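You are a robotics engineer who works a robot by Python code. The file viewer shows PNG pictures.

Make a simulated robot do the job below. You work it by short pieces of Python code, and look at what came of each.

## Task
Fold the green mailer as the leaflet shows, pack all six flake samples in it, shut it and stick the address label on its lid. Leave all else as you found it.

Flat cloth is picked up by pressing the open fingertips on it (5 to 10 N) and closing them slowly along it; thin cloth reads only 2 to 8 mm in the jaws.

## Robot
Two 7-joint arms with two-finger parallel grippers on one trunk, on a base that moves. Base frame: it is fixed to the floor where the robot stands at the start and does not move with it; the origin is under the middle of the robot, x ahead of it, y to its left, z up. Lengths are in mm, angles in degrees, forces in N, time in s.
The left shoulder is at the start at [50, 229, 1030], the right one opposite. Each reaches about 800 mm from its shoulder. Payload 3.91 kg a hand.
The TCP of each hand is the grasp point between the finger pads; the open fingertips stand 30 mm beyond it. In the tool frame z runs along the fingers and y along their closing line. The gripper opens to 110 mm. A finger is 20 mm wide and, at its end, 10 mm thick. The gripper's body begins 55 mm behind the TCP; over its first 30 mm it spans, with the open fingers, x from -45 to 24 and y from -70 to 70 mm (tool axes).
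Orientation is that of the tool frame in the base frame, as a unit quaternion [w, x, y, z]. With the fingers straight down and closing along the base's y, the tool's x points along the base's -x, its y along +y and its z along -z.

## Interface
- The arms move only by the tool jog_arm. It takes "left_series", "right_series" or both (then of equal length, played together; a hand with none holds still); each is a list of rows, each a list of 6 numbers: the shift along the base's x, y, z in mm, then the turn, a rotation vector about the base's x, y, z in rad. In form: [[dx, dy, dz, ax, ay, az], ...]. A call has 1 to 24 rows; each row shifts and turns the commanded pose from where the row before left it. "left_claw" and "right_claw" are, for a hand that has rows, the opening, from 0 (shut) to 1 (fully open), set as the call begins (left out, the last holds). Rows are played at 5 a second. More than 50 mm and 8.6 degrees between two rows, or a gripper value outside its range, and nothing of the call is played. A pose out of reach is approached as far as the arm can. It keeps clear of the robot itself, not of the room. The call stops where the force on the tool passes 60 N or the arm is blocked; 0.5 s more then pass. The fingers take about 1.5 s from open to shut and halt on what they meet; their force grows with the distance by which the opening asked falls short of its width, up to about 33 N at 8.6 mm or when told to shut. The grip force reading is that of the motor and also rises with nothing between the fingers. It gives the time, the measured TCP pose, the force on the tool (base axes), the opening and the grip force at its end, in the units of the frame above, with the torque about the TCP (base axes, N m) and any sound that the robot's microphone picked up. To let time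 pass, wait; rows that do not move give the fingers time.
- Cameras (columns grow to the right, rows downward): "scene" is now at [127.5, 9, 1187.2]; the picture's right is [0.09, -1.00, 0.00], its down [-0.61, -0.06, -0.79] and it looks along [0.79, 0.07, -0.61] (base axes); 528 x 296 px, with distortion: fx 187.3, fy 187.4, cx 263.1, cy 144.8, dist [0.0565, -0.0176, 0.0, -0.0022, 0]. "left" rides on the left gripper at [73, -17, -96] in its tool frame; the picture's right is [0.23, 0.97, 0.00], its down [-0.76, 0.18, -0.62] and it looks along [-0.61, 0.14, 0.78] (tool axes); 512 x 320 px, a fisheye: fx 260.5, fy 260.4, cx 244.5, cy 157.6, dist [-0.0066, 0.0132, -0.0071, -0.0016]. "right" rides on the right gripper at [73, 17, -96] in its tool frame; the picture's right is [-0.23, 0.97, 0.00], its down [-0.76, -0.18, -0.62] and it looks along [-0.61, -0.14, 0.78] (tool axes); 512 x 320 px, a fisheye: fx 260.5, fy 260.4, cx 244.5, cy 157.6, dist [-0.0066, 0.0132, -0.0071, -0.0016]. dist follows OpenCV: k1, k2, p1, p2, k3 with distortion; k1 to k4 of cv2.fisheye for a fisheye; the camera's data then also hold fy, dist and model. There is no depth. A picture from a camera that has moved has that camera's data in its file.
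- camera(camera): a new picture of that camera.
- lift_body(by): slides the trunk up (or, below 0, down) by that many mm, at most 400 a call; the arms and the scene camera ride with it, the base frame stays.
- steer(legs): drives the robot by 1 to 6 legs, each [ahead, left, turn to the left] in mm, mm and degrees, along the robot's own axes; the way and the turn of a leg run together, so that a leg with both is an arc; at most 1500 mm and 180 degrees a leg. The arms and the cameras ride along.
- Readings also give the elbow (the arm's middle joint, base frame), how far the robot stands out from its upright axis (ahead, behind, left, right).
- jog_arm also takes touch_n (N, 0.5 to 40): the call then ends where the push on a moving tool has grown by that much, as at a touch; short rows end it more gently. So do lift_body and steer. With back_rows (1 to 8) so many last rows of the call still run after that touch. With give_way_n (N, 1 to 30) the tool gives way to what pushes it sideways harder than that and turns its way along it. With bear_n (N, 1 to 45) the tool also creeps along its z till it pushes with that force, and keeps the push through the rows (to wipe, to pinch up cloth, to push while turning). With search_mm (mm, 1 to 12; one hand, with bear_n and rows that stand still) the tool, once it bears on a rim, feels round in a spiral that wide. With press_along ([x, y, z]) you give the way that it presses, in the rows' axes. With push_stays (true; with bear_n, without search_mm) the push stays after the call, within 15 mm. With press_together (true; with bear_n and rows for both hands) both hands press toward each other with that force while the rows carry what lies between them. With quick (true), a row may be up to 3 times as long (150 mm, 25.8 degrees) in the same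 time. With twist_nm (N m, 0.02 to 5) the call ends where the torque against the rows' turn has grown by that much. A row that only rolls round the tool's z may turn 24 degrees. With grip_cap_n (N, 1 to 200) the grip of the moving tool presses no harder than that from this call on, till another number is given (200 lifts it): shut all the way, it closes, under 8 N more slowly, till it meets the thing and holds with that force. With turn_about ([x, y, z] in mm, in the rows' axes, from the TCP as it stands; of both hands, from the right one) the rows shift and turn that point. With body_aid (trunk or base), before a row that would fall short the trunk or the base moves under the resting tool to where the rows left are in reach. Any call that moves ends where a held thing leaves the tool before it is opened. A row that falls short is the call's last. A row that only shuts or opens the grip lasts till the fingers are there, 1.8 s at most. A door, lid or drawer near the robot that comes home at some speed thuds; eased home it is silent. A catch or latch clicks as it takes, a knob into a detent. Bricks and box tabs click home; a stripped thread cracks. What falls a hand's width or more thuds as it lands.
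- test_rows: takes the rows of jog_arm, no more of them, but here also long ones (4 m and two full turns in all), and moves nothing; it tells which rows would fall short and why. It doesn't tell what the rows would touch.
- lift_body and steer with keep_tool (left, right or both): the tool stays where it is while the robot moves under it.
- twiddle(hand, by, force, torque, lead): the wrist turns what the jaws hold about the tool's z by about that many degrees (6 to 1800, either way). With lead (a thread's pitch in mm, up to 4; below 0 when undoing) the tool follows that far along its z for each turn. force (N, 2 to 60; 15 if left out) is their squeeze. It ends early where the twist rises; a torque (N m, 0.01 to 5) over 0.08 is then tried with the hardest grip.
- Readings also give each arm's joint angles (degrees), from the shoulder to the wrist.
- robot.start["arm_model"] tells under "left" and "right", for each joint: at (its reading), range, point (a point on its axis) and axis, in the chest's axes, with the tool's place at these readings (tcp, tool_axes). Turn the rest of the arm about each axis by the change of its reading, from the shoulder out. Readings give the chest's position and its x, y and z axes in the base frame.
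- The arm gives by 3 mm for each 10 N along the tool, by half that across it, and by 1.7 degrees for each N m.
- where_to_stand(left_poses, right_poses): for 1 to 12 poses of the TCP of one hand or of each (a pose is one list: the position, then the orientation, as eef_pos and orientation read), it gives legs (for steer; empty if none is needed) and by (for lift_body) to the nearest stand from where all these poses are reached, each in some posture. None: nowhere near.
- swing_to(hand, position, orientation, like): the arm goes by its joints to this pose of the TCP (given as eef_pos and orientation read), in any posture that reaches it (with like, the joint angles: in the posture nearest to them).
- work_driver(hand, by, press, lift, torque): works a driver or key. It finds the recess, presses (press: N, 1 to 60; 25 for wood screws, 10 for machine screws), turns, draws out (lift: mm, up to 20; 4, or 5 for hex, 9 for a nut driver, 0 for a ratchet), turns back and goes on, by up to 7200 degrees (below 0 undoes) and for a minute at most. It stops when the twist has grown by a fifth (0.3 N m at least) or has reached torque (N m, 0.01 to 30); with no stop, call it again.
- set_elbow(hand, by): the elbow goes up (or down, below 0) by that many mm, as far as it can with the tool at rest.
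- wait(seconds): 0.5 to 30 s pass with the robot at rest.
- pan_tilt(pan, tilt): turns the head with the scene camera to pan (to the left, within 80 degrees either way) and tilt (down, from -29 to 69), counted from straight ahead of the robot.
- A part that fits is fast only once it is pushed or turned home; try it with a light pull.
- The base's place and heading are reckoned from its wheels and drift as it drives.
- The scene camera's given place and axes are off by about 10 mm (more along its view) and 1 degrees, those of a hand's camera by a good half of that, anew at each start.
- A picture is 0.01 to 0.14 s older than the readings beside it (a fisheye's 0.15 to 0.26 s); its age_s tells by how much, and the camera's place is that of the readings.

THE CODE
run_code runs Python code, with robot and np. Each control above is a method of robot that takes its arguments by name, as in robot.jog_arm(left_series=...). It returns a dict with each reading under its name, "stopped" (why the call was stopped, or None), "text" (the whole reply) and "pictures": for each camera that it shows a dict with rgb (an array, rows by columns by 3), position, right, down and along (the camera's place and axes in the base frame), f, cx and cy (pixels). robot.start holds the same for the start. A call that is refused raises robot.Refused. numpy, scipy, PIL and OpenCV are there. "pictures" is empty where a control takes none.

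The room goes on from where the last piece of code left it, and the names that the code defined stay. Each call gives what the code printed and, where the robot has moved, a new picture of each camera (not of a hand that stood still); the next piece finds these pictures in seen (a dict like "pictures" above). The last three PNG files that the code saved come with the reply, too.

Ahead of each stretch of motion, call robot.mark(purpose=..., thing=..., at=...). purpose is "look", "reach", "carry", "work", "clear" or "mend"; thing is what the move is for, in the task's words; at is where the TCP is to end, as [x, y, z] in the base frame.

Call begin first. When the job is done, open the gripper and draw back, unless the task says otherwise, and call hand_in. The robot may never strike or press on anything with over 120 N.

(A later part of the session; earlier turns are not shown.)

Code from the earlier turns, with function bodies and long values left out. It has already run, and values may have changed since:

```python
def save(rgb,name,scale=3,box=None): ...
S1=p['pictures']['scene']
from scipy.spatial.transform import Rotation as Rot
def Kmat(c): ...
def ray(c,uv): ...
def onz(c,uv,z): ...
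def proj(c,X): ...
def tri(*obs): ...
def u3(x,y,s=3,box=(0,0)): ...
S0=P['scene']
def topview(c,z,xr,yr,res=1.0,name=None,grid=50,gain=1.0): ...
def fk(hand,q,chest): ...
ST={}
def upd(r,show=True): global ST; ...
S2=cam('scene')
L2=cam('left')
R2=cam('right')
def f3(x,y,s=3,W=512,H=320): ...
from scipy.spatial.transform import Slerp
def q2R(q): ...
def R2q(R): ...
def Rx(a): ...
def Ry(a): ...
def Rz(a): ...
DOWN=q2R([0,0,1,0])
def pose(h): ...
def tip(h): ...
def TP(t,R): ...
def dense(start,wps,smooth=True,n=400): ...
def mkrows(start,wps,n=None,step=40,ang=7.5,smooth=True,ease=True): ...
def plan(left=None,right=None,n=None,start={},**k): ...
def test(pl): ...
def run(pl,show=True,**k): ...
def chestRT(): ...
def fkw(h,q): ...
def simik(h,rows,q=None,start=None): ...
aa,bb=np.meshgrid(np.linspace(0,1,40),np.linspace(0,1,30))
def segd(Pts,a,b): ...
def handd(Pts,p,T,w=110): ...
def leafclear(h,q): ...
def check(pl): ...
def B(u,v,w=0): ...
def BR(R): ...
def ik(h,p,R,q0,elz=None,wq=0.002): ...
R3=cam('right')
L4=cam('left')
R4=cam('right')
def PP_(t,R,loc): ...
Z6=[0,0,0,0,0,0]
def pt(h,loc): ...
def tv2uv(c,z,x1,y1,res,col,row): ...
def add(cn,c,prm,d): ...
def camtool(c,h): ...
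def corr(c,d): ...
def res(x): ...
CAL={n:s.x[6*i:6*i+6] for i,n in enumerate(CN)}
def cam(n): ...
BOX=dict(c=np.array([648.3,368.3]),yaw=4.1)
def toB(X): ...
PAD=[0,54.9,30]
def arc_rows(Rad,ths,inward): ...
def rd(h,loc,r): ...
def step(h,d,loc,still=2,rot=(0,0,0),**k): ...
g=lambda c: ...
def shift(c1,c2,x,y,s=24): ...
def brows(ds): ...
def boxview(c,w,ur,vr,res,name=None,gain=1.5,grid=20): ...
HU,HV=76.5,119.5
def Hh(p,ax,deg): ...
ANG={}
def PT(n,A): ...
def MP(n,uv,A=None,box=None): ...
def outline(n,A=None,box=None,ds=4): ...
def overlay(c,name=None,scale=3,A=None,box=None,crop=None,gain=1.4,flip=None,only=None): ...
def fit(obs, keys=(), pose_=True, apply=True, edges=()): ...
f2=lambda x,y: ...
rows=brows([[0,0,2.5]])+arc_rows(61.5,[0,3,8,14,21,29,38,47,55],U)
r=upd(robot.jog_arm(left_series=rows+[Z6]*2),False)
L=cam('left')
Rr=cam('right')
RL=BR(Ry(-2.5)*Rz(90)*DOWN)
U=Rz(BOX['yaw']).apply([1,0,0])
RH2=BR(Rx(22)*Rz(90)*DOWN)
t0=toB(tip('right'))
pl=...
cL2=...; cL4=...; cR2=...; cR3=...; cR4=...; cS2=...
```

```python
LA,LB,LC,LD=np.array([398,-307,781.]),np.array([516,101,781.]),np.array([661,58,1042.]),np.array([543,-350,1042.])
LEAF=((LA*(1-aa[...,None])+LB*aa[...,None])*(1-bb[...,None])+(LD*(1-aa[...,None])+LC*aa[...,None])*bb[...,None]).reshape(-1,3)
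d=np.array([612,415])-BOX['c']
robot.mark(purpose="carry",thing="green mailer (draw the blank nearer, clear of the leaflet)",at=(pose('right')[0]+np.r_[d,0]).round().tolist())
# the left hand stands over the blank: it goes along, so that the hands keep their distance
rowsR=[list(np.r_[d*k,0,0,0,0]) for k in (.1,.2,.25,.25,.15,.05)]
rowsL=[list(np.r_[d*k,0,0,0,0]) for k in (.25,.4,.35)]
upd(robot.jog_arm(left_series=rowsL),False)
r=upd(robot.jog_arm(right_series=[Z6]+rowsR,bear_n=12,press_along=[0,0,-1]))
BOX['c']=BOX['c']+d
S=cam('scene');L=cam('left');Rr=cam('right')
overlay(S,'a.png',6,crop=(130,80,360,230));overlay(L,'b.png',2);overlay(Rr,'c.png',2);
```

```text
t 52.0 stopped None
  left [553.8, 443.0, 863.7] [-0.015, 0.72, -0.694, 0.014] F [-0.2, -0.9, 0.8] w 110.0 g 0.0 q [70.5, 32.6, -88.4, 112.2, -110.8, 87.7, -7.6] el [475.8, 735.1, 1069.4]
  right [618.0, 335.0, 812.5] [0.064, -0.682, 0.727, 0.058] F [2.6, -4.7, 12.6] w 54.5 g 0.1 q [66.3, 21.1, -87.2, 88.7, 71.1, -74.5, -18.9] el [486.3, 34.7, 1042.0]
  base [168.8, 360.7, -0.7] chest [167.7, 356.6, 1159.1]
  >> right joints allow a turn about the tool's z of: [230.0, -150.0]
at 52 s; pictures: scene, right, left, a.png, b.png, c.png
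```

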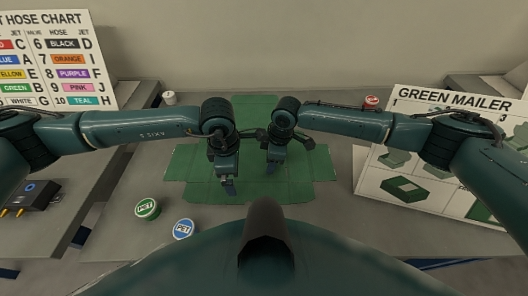

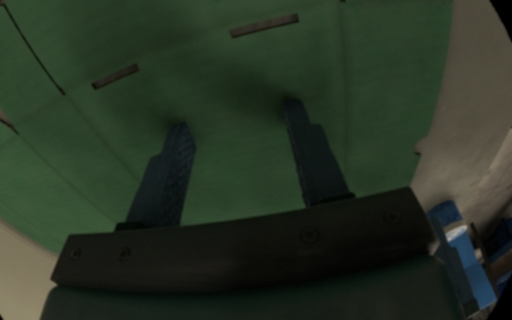

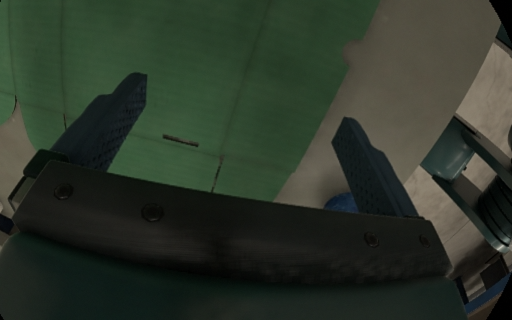

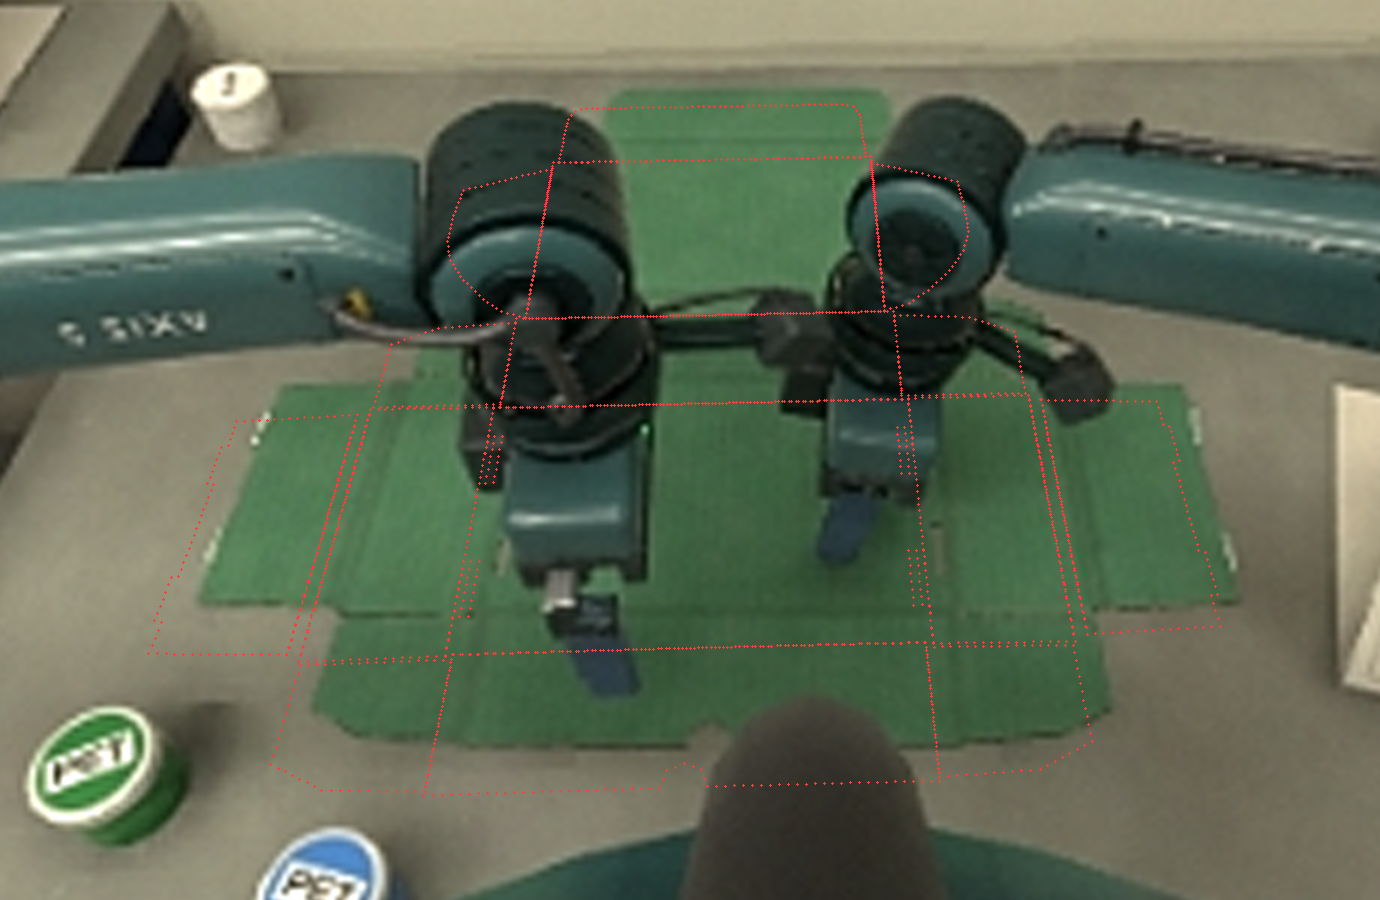

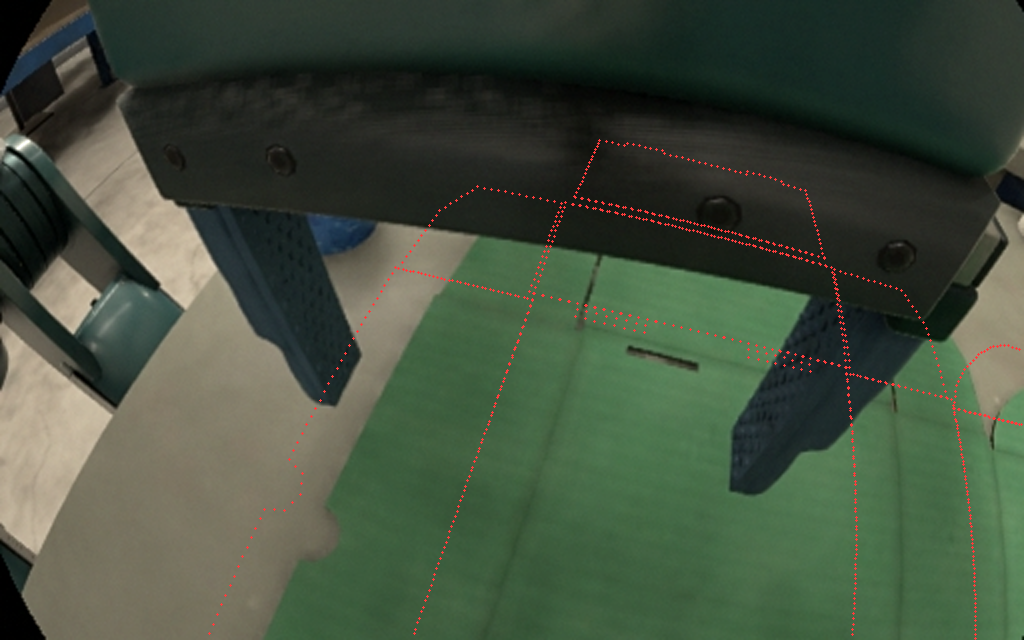

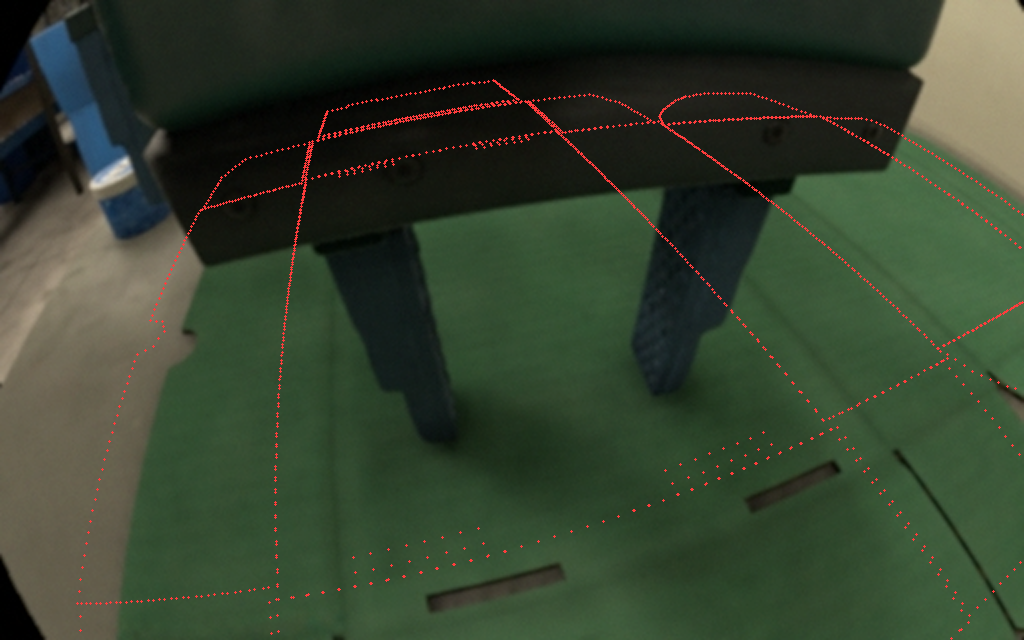

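```python
ANG['front']=0
fit([(L,'base',(-40.2,113.9),f2(663,358)),(L,'front',(-144.8,116),f2(436,295)),(L,'front',(-134,0),f2(340,538)),(Rr,'base',(-40.2,-113.9),f2(496,588)),(Rr,'base',(40.2,-113.9),f2(793,486))])
RL=BR(Ry(-2.5)*Rz(90)*DOWN);U=Rz(BOX['yaw']).apply([1,0,0])
RH2=BR(Rx(22)*Rz(90)*DOWN)
t0=toB(tip('right'));print(t0,toB(pt('left',PAD)))
pl=plan(left=[PP_(B(-149,35,25),RL,PAD),PP_(B(-149.5,28,5),RL,PAD)],right=[TP(B(t0[0]+6,t0[1],20),pose('right')[1]),TP(B(100,-30,23),RH2),TP(B(111,-25,16),RH2)],n=7)
check(pl)
robot.mark(purpose="reach",thing="green mailer (right hand: back wall, to hold it; left hand: front edge)",at=TP(B(111,-25,5),RH2)[0].round().tolist())
run(pl,right_claw=0.33)
r=upd(robot.jog_arm(right_series=[[0,0,-4,0,0,0]]*2+[[0,0,-2,0,0,0]]*6,touch_n=5),False);rd('right',[0,0,30],r)
r=upd(robot.jog_arm(right_series=[Z6]*3,bear_n=30,press_along=[0,0,-1],push_stays=True),False);rd('right',[0,0,30],r)
r=upd(robot.jog_arm(left_series=[[0,0,-1.5,0,0,0]]*7,touch_n=3),False);rd('left',PAD,r)
print(leafclear('right',ST['right_joint angles']))
```

```text
box [632.5 399.9] -1.8 {} res [ 0.4  0.1 -0.3  0.7  1.3  0.5  1.   0.9 -2.7 -0.2]
[-12.20404899 -60.11494284   2.24710238] [-133.45546204   37.11022369   50.77362066]
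left q_end [  66.   31.  -93.  111. -117.   84.   -9.] maxerr 0.001 elbow [ 474.  724. 1047.] leaflet clear (arm,hand) [314 244]
right q_end [ 68.   7. -78.  49.  85. -68. -51.] maxerr 0.0 elbow [ 505.  108. 1047.] leaflet clear (arm,hand) [ 53 135]
7 rows: every row is in reach
t 54.6 stopped None
  left [535.2, 430.3, 816.7] [0.015, -0.696, 0.718, -0.014] F [-0.4, 0.9, 0.3] w 110.0 g 0.1 q [65.9, 30.1, -92.6, 111.1, -117.1, 83.8, -8.4] el [475.6, 720.8, 1046.4]
  right [740.9, 362.0, 819.3] [0.137, -0.682, 0.706, 0.135] F [-0.7, 0.7, -0.8] w 36.4 g 0.1 q [67.0, 6.5, -76.5, 48.7, 83.4, -68.5, -51.9] el [502.2, 113.5, 1044.5]
  base [168.8, 360.7, -0.6] chest [166.3, 357.2, 1158.7]
  >> left joints allow a turn about the tool's z of: [170.0, -210.0]
  >> right joints allow a turn about the tool's z of: [220.0, -120.0]
right pt [108.89 -23.5    6.52] F(box) [-1.2 -0.6  0.8] stop
right pt [108.97 -23.54   6.09] F(box) [-2.2 -3.4 16.1] 
left pt [-152.94   25.8    -1.48] F(box) [-0.1  0.2  0.3] stop
(65, 165)
at 58 s; pictures: scene, right, left
```

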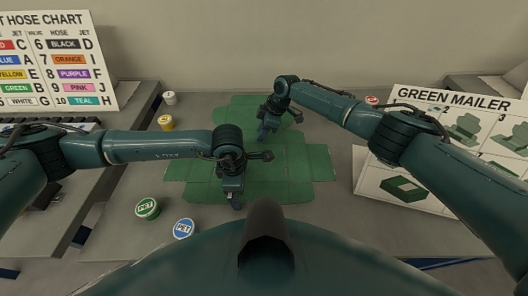

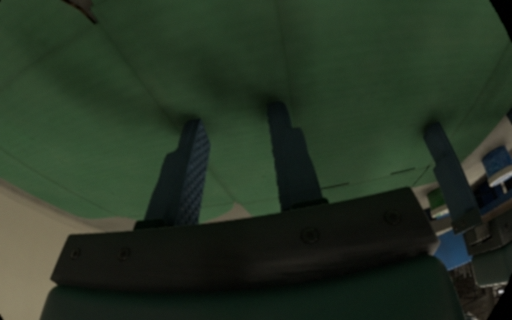

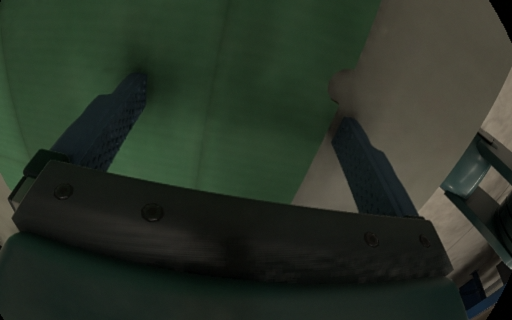

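```python
robot.mark(purpose="work",thing="green mailer (start the back crease by lifting the floor)",at=PP_(B(-100,26,130),RL,PAD)[0].round().tolist())
f=step('left',[8,0,-1.0],PAD);print(ST['right_force'])
for i in range(3):
    need=-10.5-f[0]
    if need>-1.2: break
    f=step('left',[min(-need*0.55,4),0,0],PAD)
RA=221.3-5
r=upd(robot.jog_arm(left_series=brows([[0,0,1.5]])+arc_rows(RA,[0,1,3,5.5],U)+[Z6]*2),False);f=rd('left',PAD,r);print(ST['right_force'],ST['left_torque'])
L=cam('left');save(np.clip(L['rgb'][::-1,::-1]*1.4,0,255),'a.png',2)
```

```text
left pt [-146.91   27.73   -0.35] F(box) [-2.6  0.9  2.3] 
[-5.3, -4.3, 29.2]
left pt [-146.86   27.48   -0.48] F(box) [-9.9  1.3  2.4] 
left pt [-143.39   28.07   19.67] F(box) [-8.1  0.7 -0.1] 
[-2.0, -4.1, 28.1] [0.06, 0.22, -0.07]
at 61 s; pictures: scene, left, a.png
```

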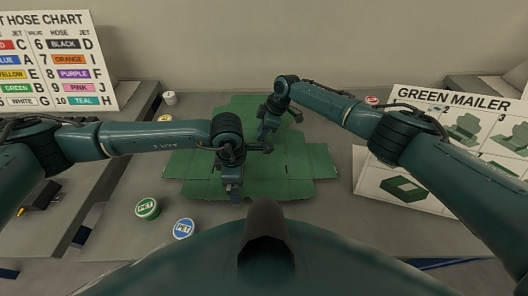

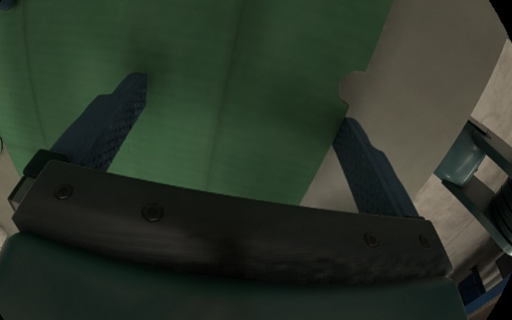

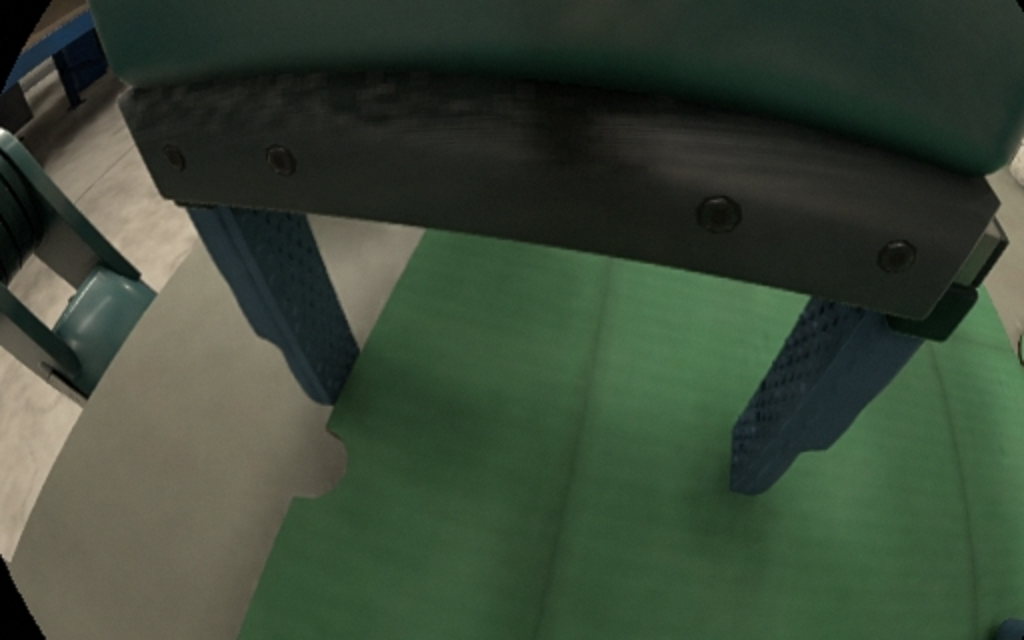

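```python
def torq(f,hu=HU):
    p=toB(pt('left',PAD));du,w=hu-p[0],p[2]
    print('  ang %.1f R %.1f N %.1f M %.0f'%(np.degrees(np.arctan2(w,du)),np.hypot(du,w),(-f[0]*du+f[2]*w)/np.hypot(du,w),-f[0]*w-f[2]*du))
    return (-f[0]*du+f[2]*w)/np.hypot(du,w)
for ths in ([5.5,8,11,14],[14,17,20,23]):
    r=upd(robot.jog_arm(left_series=arc_rows(RA,ths,U)+[Z6]*3),False);f=rd('left',PAD,r);N=torq(f)
    if N<3: break
L=cam('left');save(np.clip(L['rgb'][::-1,::-1]*1.4,0,255),'a.png',2)
```

```text
left pt [-138.62   28.73   54.11] F(box) [-7.3  1.   0.3] 
  ang 14.1 R 221.8 N 7.1 M 319
left pt [-126.9    28.39   85.91] F(box) [-6.5  0.9  1.2] 
  ang 22.9 R 220.8 N 6.5 M 312
at 63 s; pictures: scene, left, a.png
```

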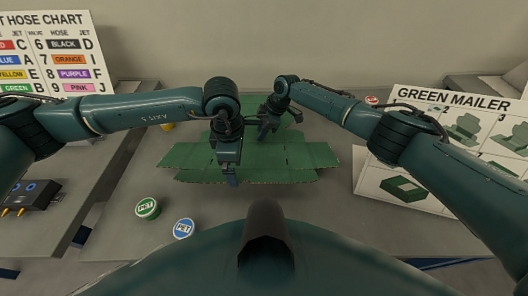

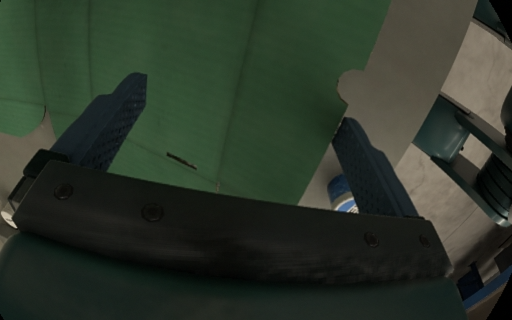

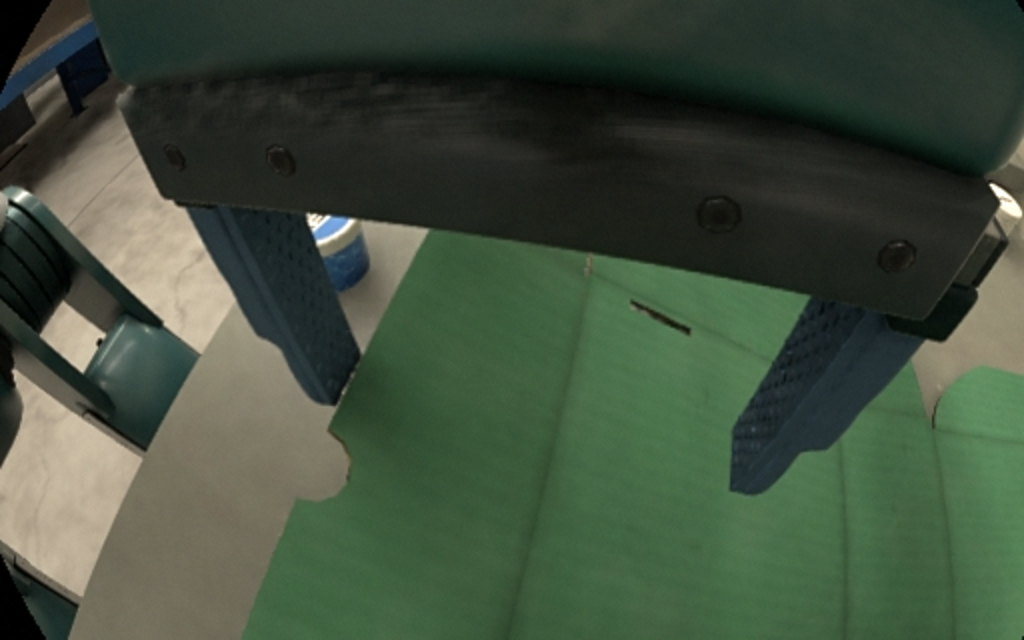

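```python
rows=arc_rows(RA,[23,26,30,34,38,42],U)
rows[0]=list(np.array(rows[0])+np.r_[U*0.9,0,0,0]+np.array([0,0,-0.5,0,0,0]))
pl={'left_series':rows};test(pl)
r=upd(robot.jog_arm(left_series=rows+[Z6]*3),False);f=rd('left',PAD,r);N=torq(f)
L=cam('left');S=cam('scene');Rr=cam('right');save(np.clip(L['rgb'][::-1,::-1]*1.4,0,255),'a.png',2);save(np.clip(S['rgb']*1.4,0,255),'b.png',5,(130,70,360,230));save(np.clip(Rr['rgb'][::-1,::-1]*1.6,0,255),'c.png',2)
```

```text
5 rows: every row is in reach
left pt [-82.54  28.91 142.7 ] F(box) [ 0.1 -0.2  0.1] 
  ang 41.9 R 213.7 N -0.0 M -28
at 66 s; pictures: scene, left, a.png, b.png, c.png
```

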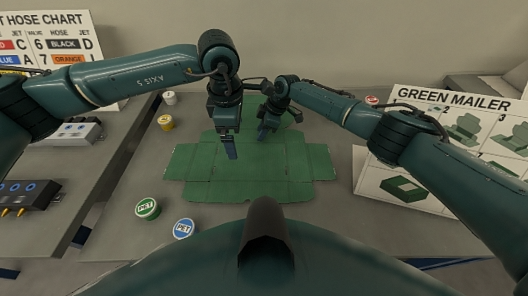

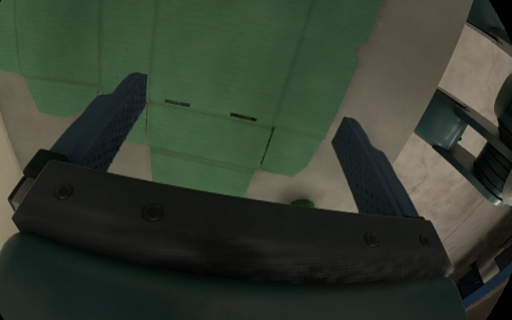

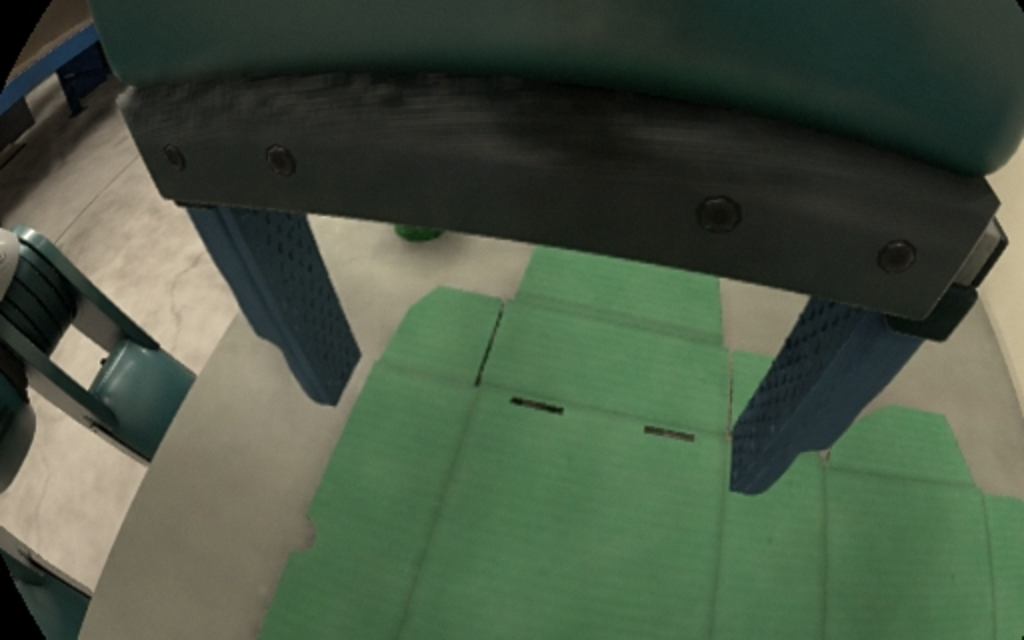

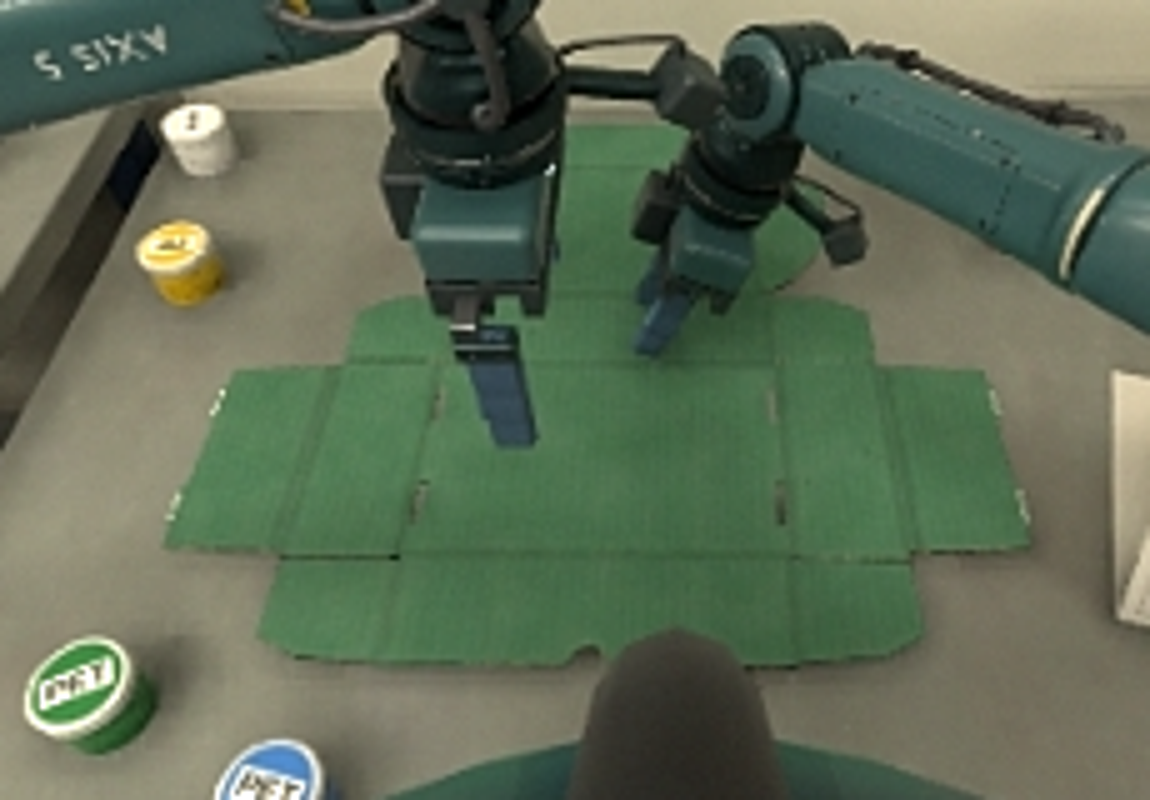

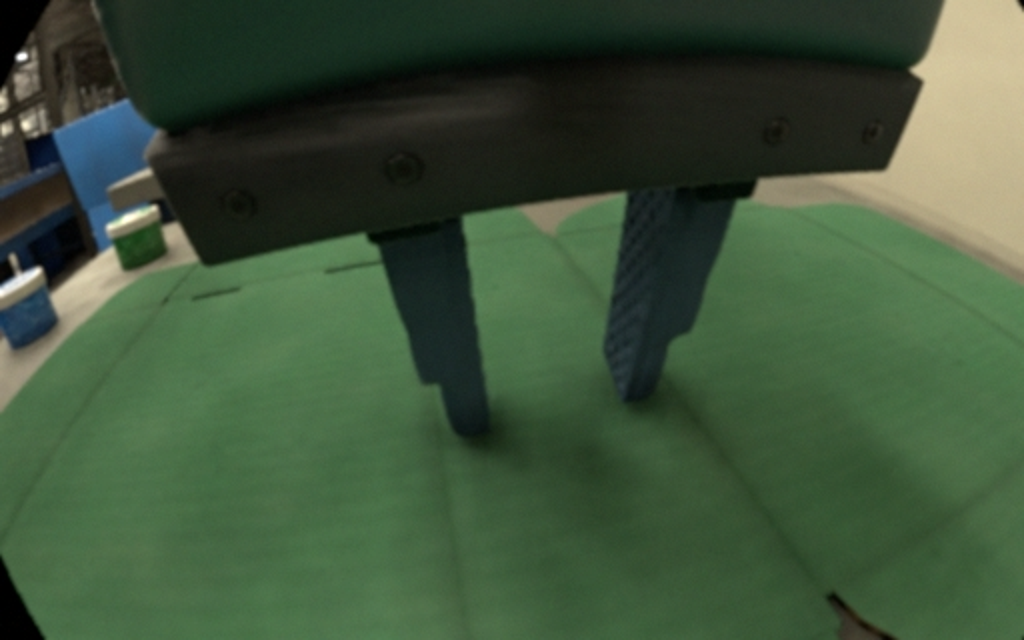

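```python
s5=lambda x,y:u3(x,y,5,(130,70))
for nm,a_,b_ in [('wL',f2(380,360),s5(383,663)),('notch',f2(316,533),s5(587,647)),('earL',f2(441,286),s5(259,633)),('sLF',f2(537,405),s5(420,502)),('sLB',f2(669,433),s5(438,402)),('FL',f2(536,247),s5(165,547))]:
    X,e=tri((L,a_),(S,b_));print(nm,toB(X).round(1),e,toB(onz(L,a_,782.2)).round(1),toB(onz(S,b_,782.2)).round(1))
overlay(S,'a.png',6,crop=(130,80,360,230));overlay(L,'b.png',2);
```

```text
wL [-142.9  117.1    2.1] [2.9, 2.9] [-143.   120.6    1.5] [-143.8  114.4    1.5]
notch [-133.9    2.2    3.5] [1.2, 1.2] [-134.9    3.7    1.5] [-133.2    1.2    1.5]
earL [-126.5  189.2    2. ] [1.1, 1.1] [-126.6  190.9    1.5] [-126.9  188.3    1.5]
sLF [-39.3 115.    1.5] [0.9, 0.9] [-39.1 116.    1.5] [-39.9 114.    1.5]
sLB [ 42.  118.1  -2. ] [0.0, 0.0] [ 41.3 116.2   1.5] [ 39.3 116.9   1.5]
FL [-71.9 261.3  -6.1] [4.2, 4.2] [-71.4 247.7   1.5] [-73.  261.    1.5]
at 66 s; pictures: a.png, b.png
```

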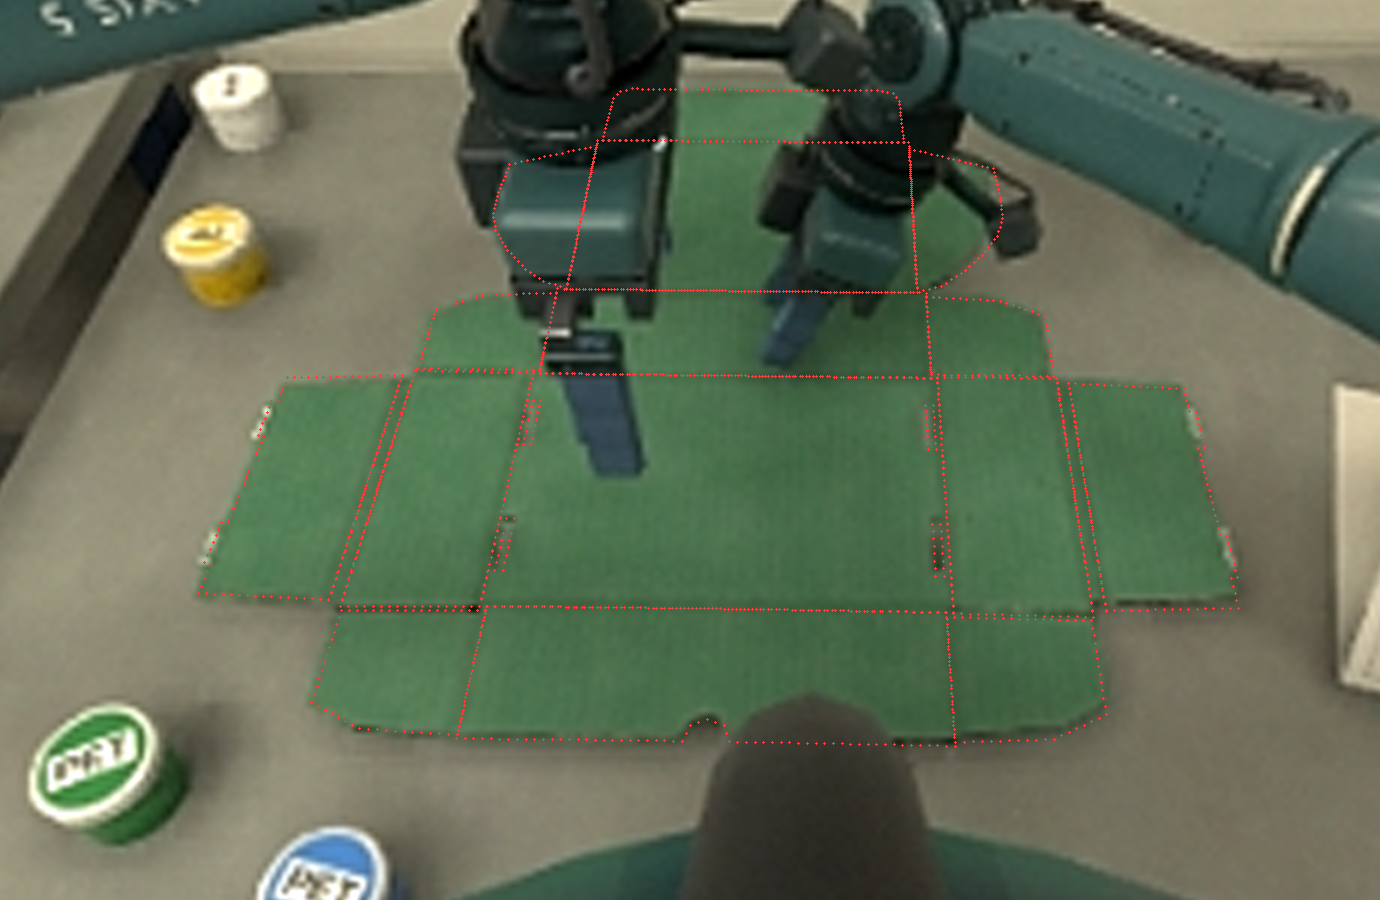

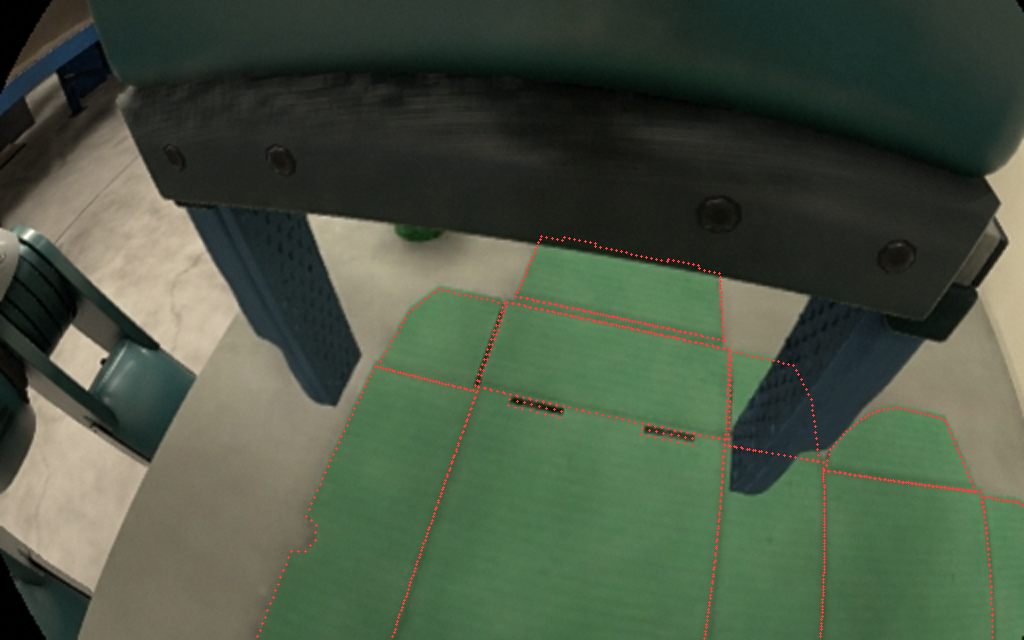

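```python
CA=np.array([9.5,54.9,30]);CB=np.array([-9.5,54.9,30])
def RF(psi,beta,rho): return BR(Rz(psi)*Ry(-beta)*Rx(-rho)*Rz(90)*DOWN)
def rows_from(poses):
    return [[float(x) for x in np.r_[b[0]-a[0],(b[1]*a[1].inv()).as_rotvec()]] for a,b in zip(poses[:-1],poses[1:])]
R_=RF(7,2.2,0)
robot.mark(purpose="mend",thing="green mailer (front edge, to get a finger under it)",at=PP_(B(-146,24,0),R_,CA)[0].round().tolist())
run(plan(left=[PP_(B(-140,26,50),R_,CA),PP_(B(-150,24,5),R_,CA)],step=35),show=False)
r=upd(robot.jog_arm(left_series=[[0,0,-1.5,0,0,0]]*7,touch_n=3),False);rd('left',CA,r)
u0=toB(pt('left',CA))[0]
f=step('left',[-142.5-u0,0,-1.0],CA)
for i in range(2):
    need=-8.3-f[0]
    if need>-1.2: break
    f=step('left',[min(-need*0.55,4),0,0],CA)
print(ST['left_torque'],ST['right_force'])
L=cam('left');save(np.clip(L['rgb'][::-1,::-1]*1.5,0,255),'a.png',8,(120,150,240,240))
```

```text
left pt [-151.15   21.33    1.26] F(box) [-0.4  0.4  1.2] stop
left pt [-145.41   21.59    0.27] F(box) [-3.7  0.6  4. ] 
left pt [-145.04   21.65    0.22] F(box) [-8.   0.5  3.4] 
[-0.01, 0.34, -0.09] [0.1, -4.7, 29.5]
at 70 s; pictures: scene, left, a.png
```

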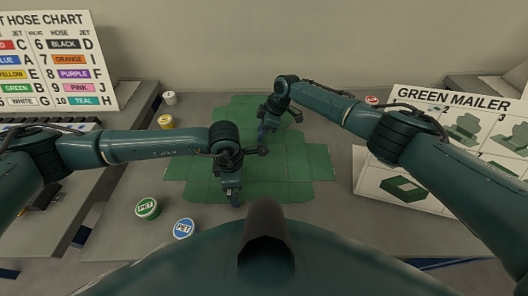

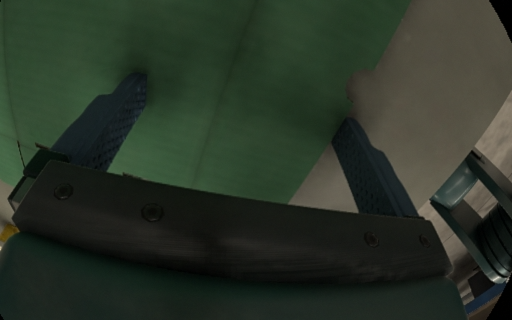

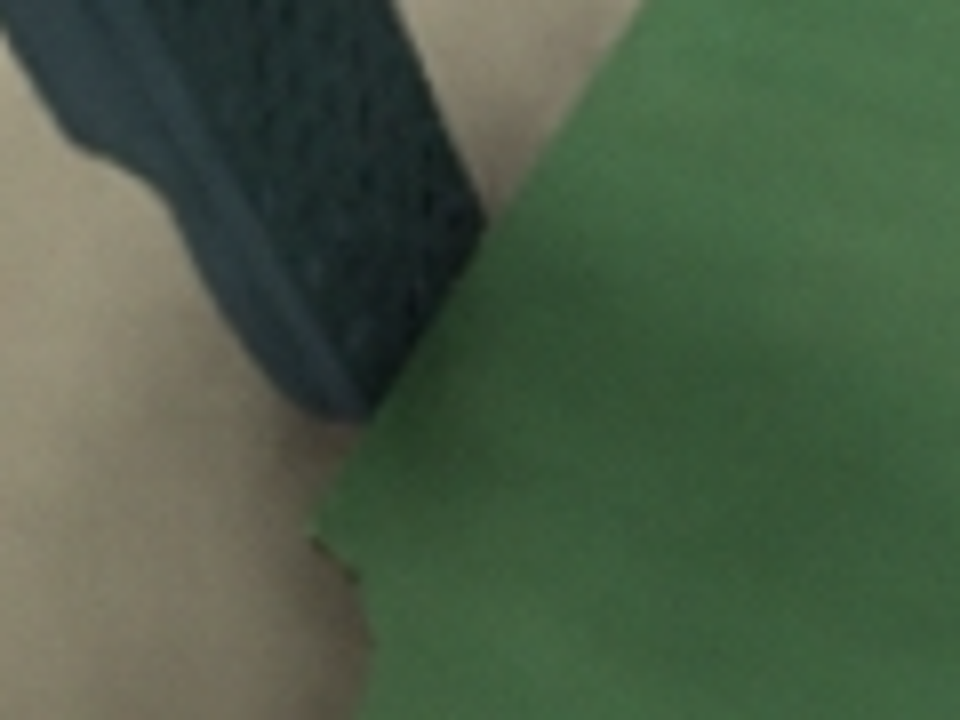

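```python
robot.mark(purpose="work",thing="green mailer (lift the front edge and get under it)",at=PP_(B(-143,35,30),RF(-8,18,19),CB)[0].round().tolist())
CB2=np.array([-9.5,54.9,23.5])
uu=lambda w:HU-np.sqrt(221.3**2-max(w,0)**2)
poses=[PP_(B(uu(w)+lean,22,w),RF(psi,be,rho),CA) for w,rho,psi,be,lean in [(-1.5,0,7,2.2,0),(2,0,7,2.2,.3),(9,4,7,3,.5),(16,10,7,4,.5),(21,16,7,5,.5),(24,19,5,6,.5),(26,19,0,9,.5)]]
b0=toB(poses[-1][0]+poses[-1][1].apply(CB2));print(b0)
poses+=[PP_(B(uu(w)+.5,b0[1],w),RF(psi,be,19),CB2) for w,psi,be in [(28,-5,13),(30,-8,18)]]
rows=rows_from(poses);test({'left_series':rows})
r=upd(robot.jog_arm(left_series=rows+[Z6]*2),False);f=rd('left',CB2,r)
L=cam('left');S=cam('scene');save(np.clip(L['rgb'][::-1,::-1]*1.4,0,255),'a.png',2);save(np.clip(L['rgb'][::-1,::-1]*1.5,0,255),'b.png',8,(120,150,240,240))
```

```text
[-142.76110874   42.08104594   25.96056734]
8 rows: every row is in reach
left pt [-140.98   42.02   31.33] F(box) [-8.8 -0.5  1. ]
at 72 s; pictures: scene, left, a.png, b.png
```

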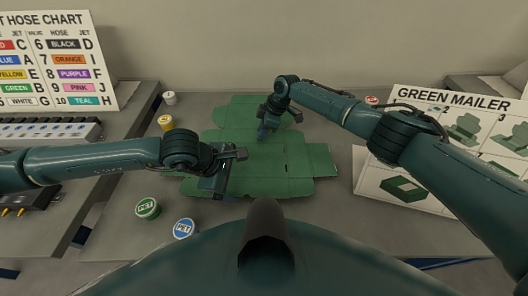

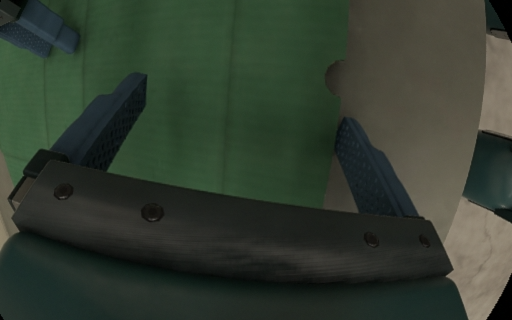

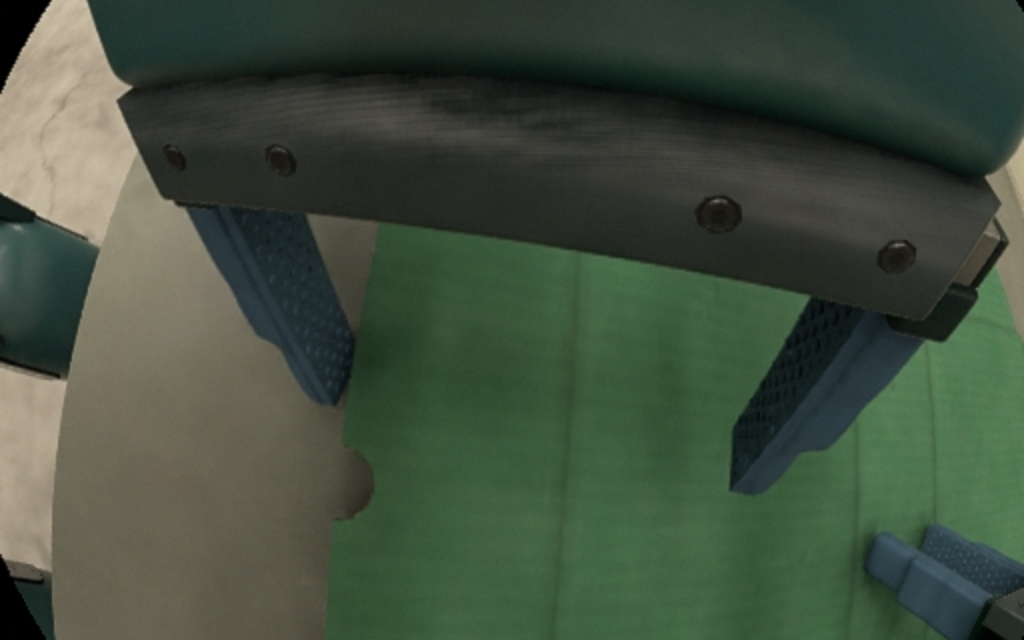

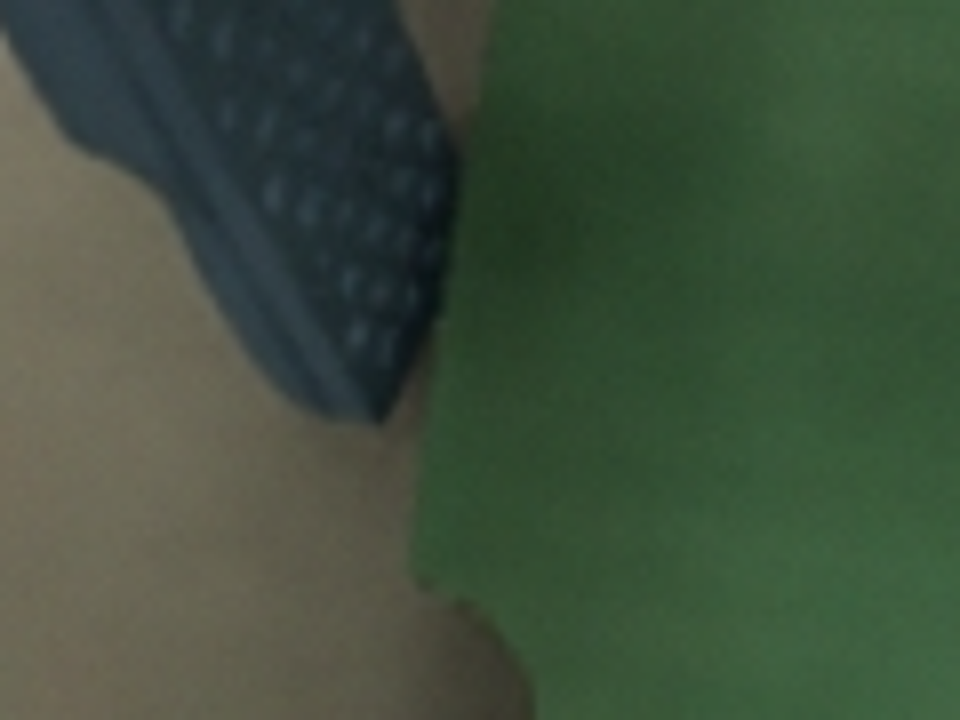

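```python
def pol(r_,th,v,hu=HU): return B(hu-r_*np.cos(np.radians(th)),v,1+r_*np.sin(np.radians(th)))
seq=[(8,6.5,18,19,-8,0),(10,7,24,15,-7,0),(12,8.5,30,10,-5,1),(15,12,35,5,-3,2),(19,17,40,0,0,3),(24,22,40,0,0,4),(29,26,40,0,0,4.5),(33.5,29,40,0,0,4.5)]
poses=[PP_(pol(220.5+o,th,42),RF(psi,be,rho),[-9.5,54.9,30-s]) for th,s,be,rho,psi,o in seq]
rows=rows_from(poses);check({'left_series':rows})
robot.mark(purpose="work",thing="green mailer (crease the back wall, grasp the front wall)",at=poses[-1][0].round().tolist())
r=upd(robot.jog_arm(left_series=rows+[Z6]*3));f=rd('left',PAD,r);torq(f)
L=cam('left');S=cam('scene');save(np.clip(L['rgb'][::-1,::-1]*1.4,0,255),'a.png',2);save(np.clip(S['rgb']*1.4,0,255),'b.png',5,(130,70,360,230))
```

```text
left q_end [  66.   33.  -84.  133. -149.  100.   -1.] maxerr 0.0 elbow [ 467.  736. 1052.] leaflet clear (arm,hand) [366 276]
7 rows: every row is in reach
Traceback (most recent call last):
  File "code40", line 7, in <module>
    r=upd(robot.jog_arm(left_series=rows+[Z6]*3));f=rd('left',PAD,r);torq(f)
          ~~~~~~~~~~~~~^^^^^^^^^^^^^^^^^^^^^^^^^
Refused: row 4 steps farther than a row can; nothing moved
at 72 s; pictures: scene
```

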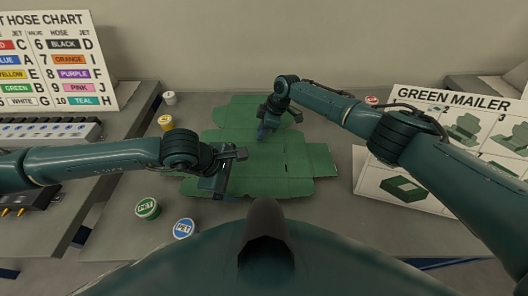

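```python
def subdiv(poses,ang=8.0,step=45):
    out=[poses[0]]
    for a,b in zip(poses[:-1],poses[1:]):
        k=int(np.ceil(max(np.degrees((b[1]*a[1].inv()).magnitude())/ang,np.linalg.norm(b[0]-a[0])/step,1e-6)))
        sl=Slerp([0,1],Rot.concatenate([a[1],b[1]]))
        out+=[(a[0]+(b[0]-a[0])*i/k,sl(i/k)) for i in range(1,k+1)]
    return out
seq=[(8,6.5,18,19,-8,0),(10,7,23,15,-7,0),(12,8.5,28,11,-5.5,1),(14.5,11,33,7,-4,2),(17.5,14,37,3,-2,2.5),(21,18,40,0,0,3),(25,22,40,0,0,4),(29.5,26,40,0,0,4.5),(33.5,29,40,0,0,4.5)]
poses=[PP_(pol(220.5+o,th,42),RF(psi,be,rho),[-9.5,54.9,30-s]) for th,s,be,rho,psi,o in seq]
rows=rows_from(subdiv(poses,8.4));print(len(rows))
r=upd(robot.jog_arm(left_series=rows+[Z6]*3));f=rd('left',PAD,r);torq(f)
L=cam('left');S=cam('scene');save(np.clip(L['rgb'][::-1,::-1]*1.4,0,255),'a.png',2);save(np.clip(S['rgb']*1.4,0,255),'b.png',5,(130,70,360,230))
```

```text
8
t 74.7 stopped None
  left [568.5, 433.1, 940.6] [0.238, -0.654, 0.675, -0.245] F [-1.6, 1.5, -0.9] w 110.0 g 0.2 q [71.0, 32.9, -88.8, 132.2, -147.8, 97.6, 2.9] el [477.4, 736.3, 1070.8]
  right [743.0, 362.4, 813.9] [0.143, -0.679, 0.707, 0.137] F [0.8, -4.2, 30.2] w 36.4 g 0.1 q [66.2, 5.6, -75.7, 46.6, 83.1, -67.5, -53.4] el [498.2, 116.6, 1037.4]
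  base [168.9, 360.7, -0.7] chest [163.6, 357.2, 1158.3]
  >> left_mean force: [-2.16, 0.44, -0.6]
  >> right_mean force: [0.36, -3.78, 30.06]
  >> right_still pressing with: 30
  >> left joints allow a turn about the tool's z of: [230.0, -190.0]
left pt [-87.78  31.33 101.65] F(box) [-2.2  0.4 -0.6] 
  ang 31.7 R 193.2 N 1.5 M 319
at 75 s; pictures: scene, left, a.png, b.png
```

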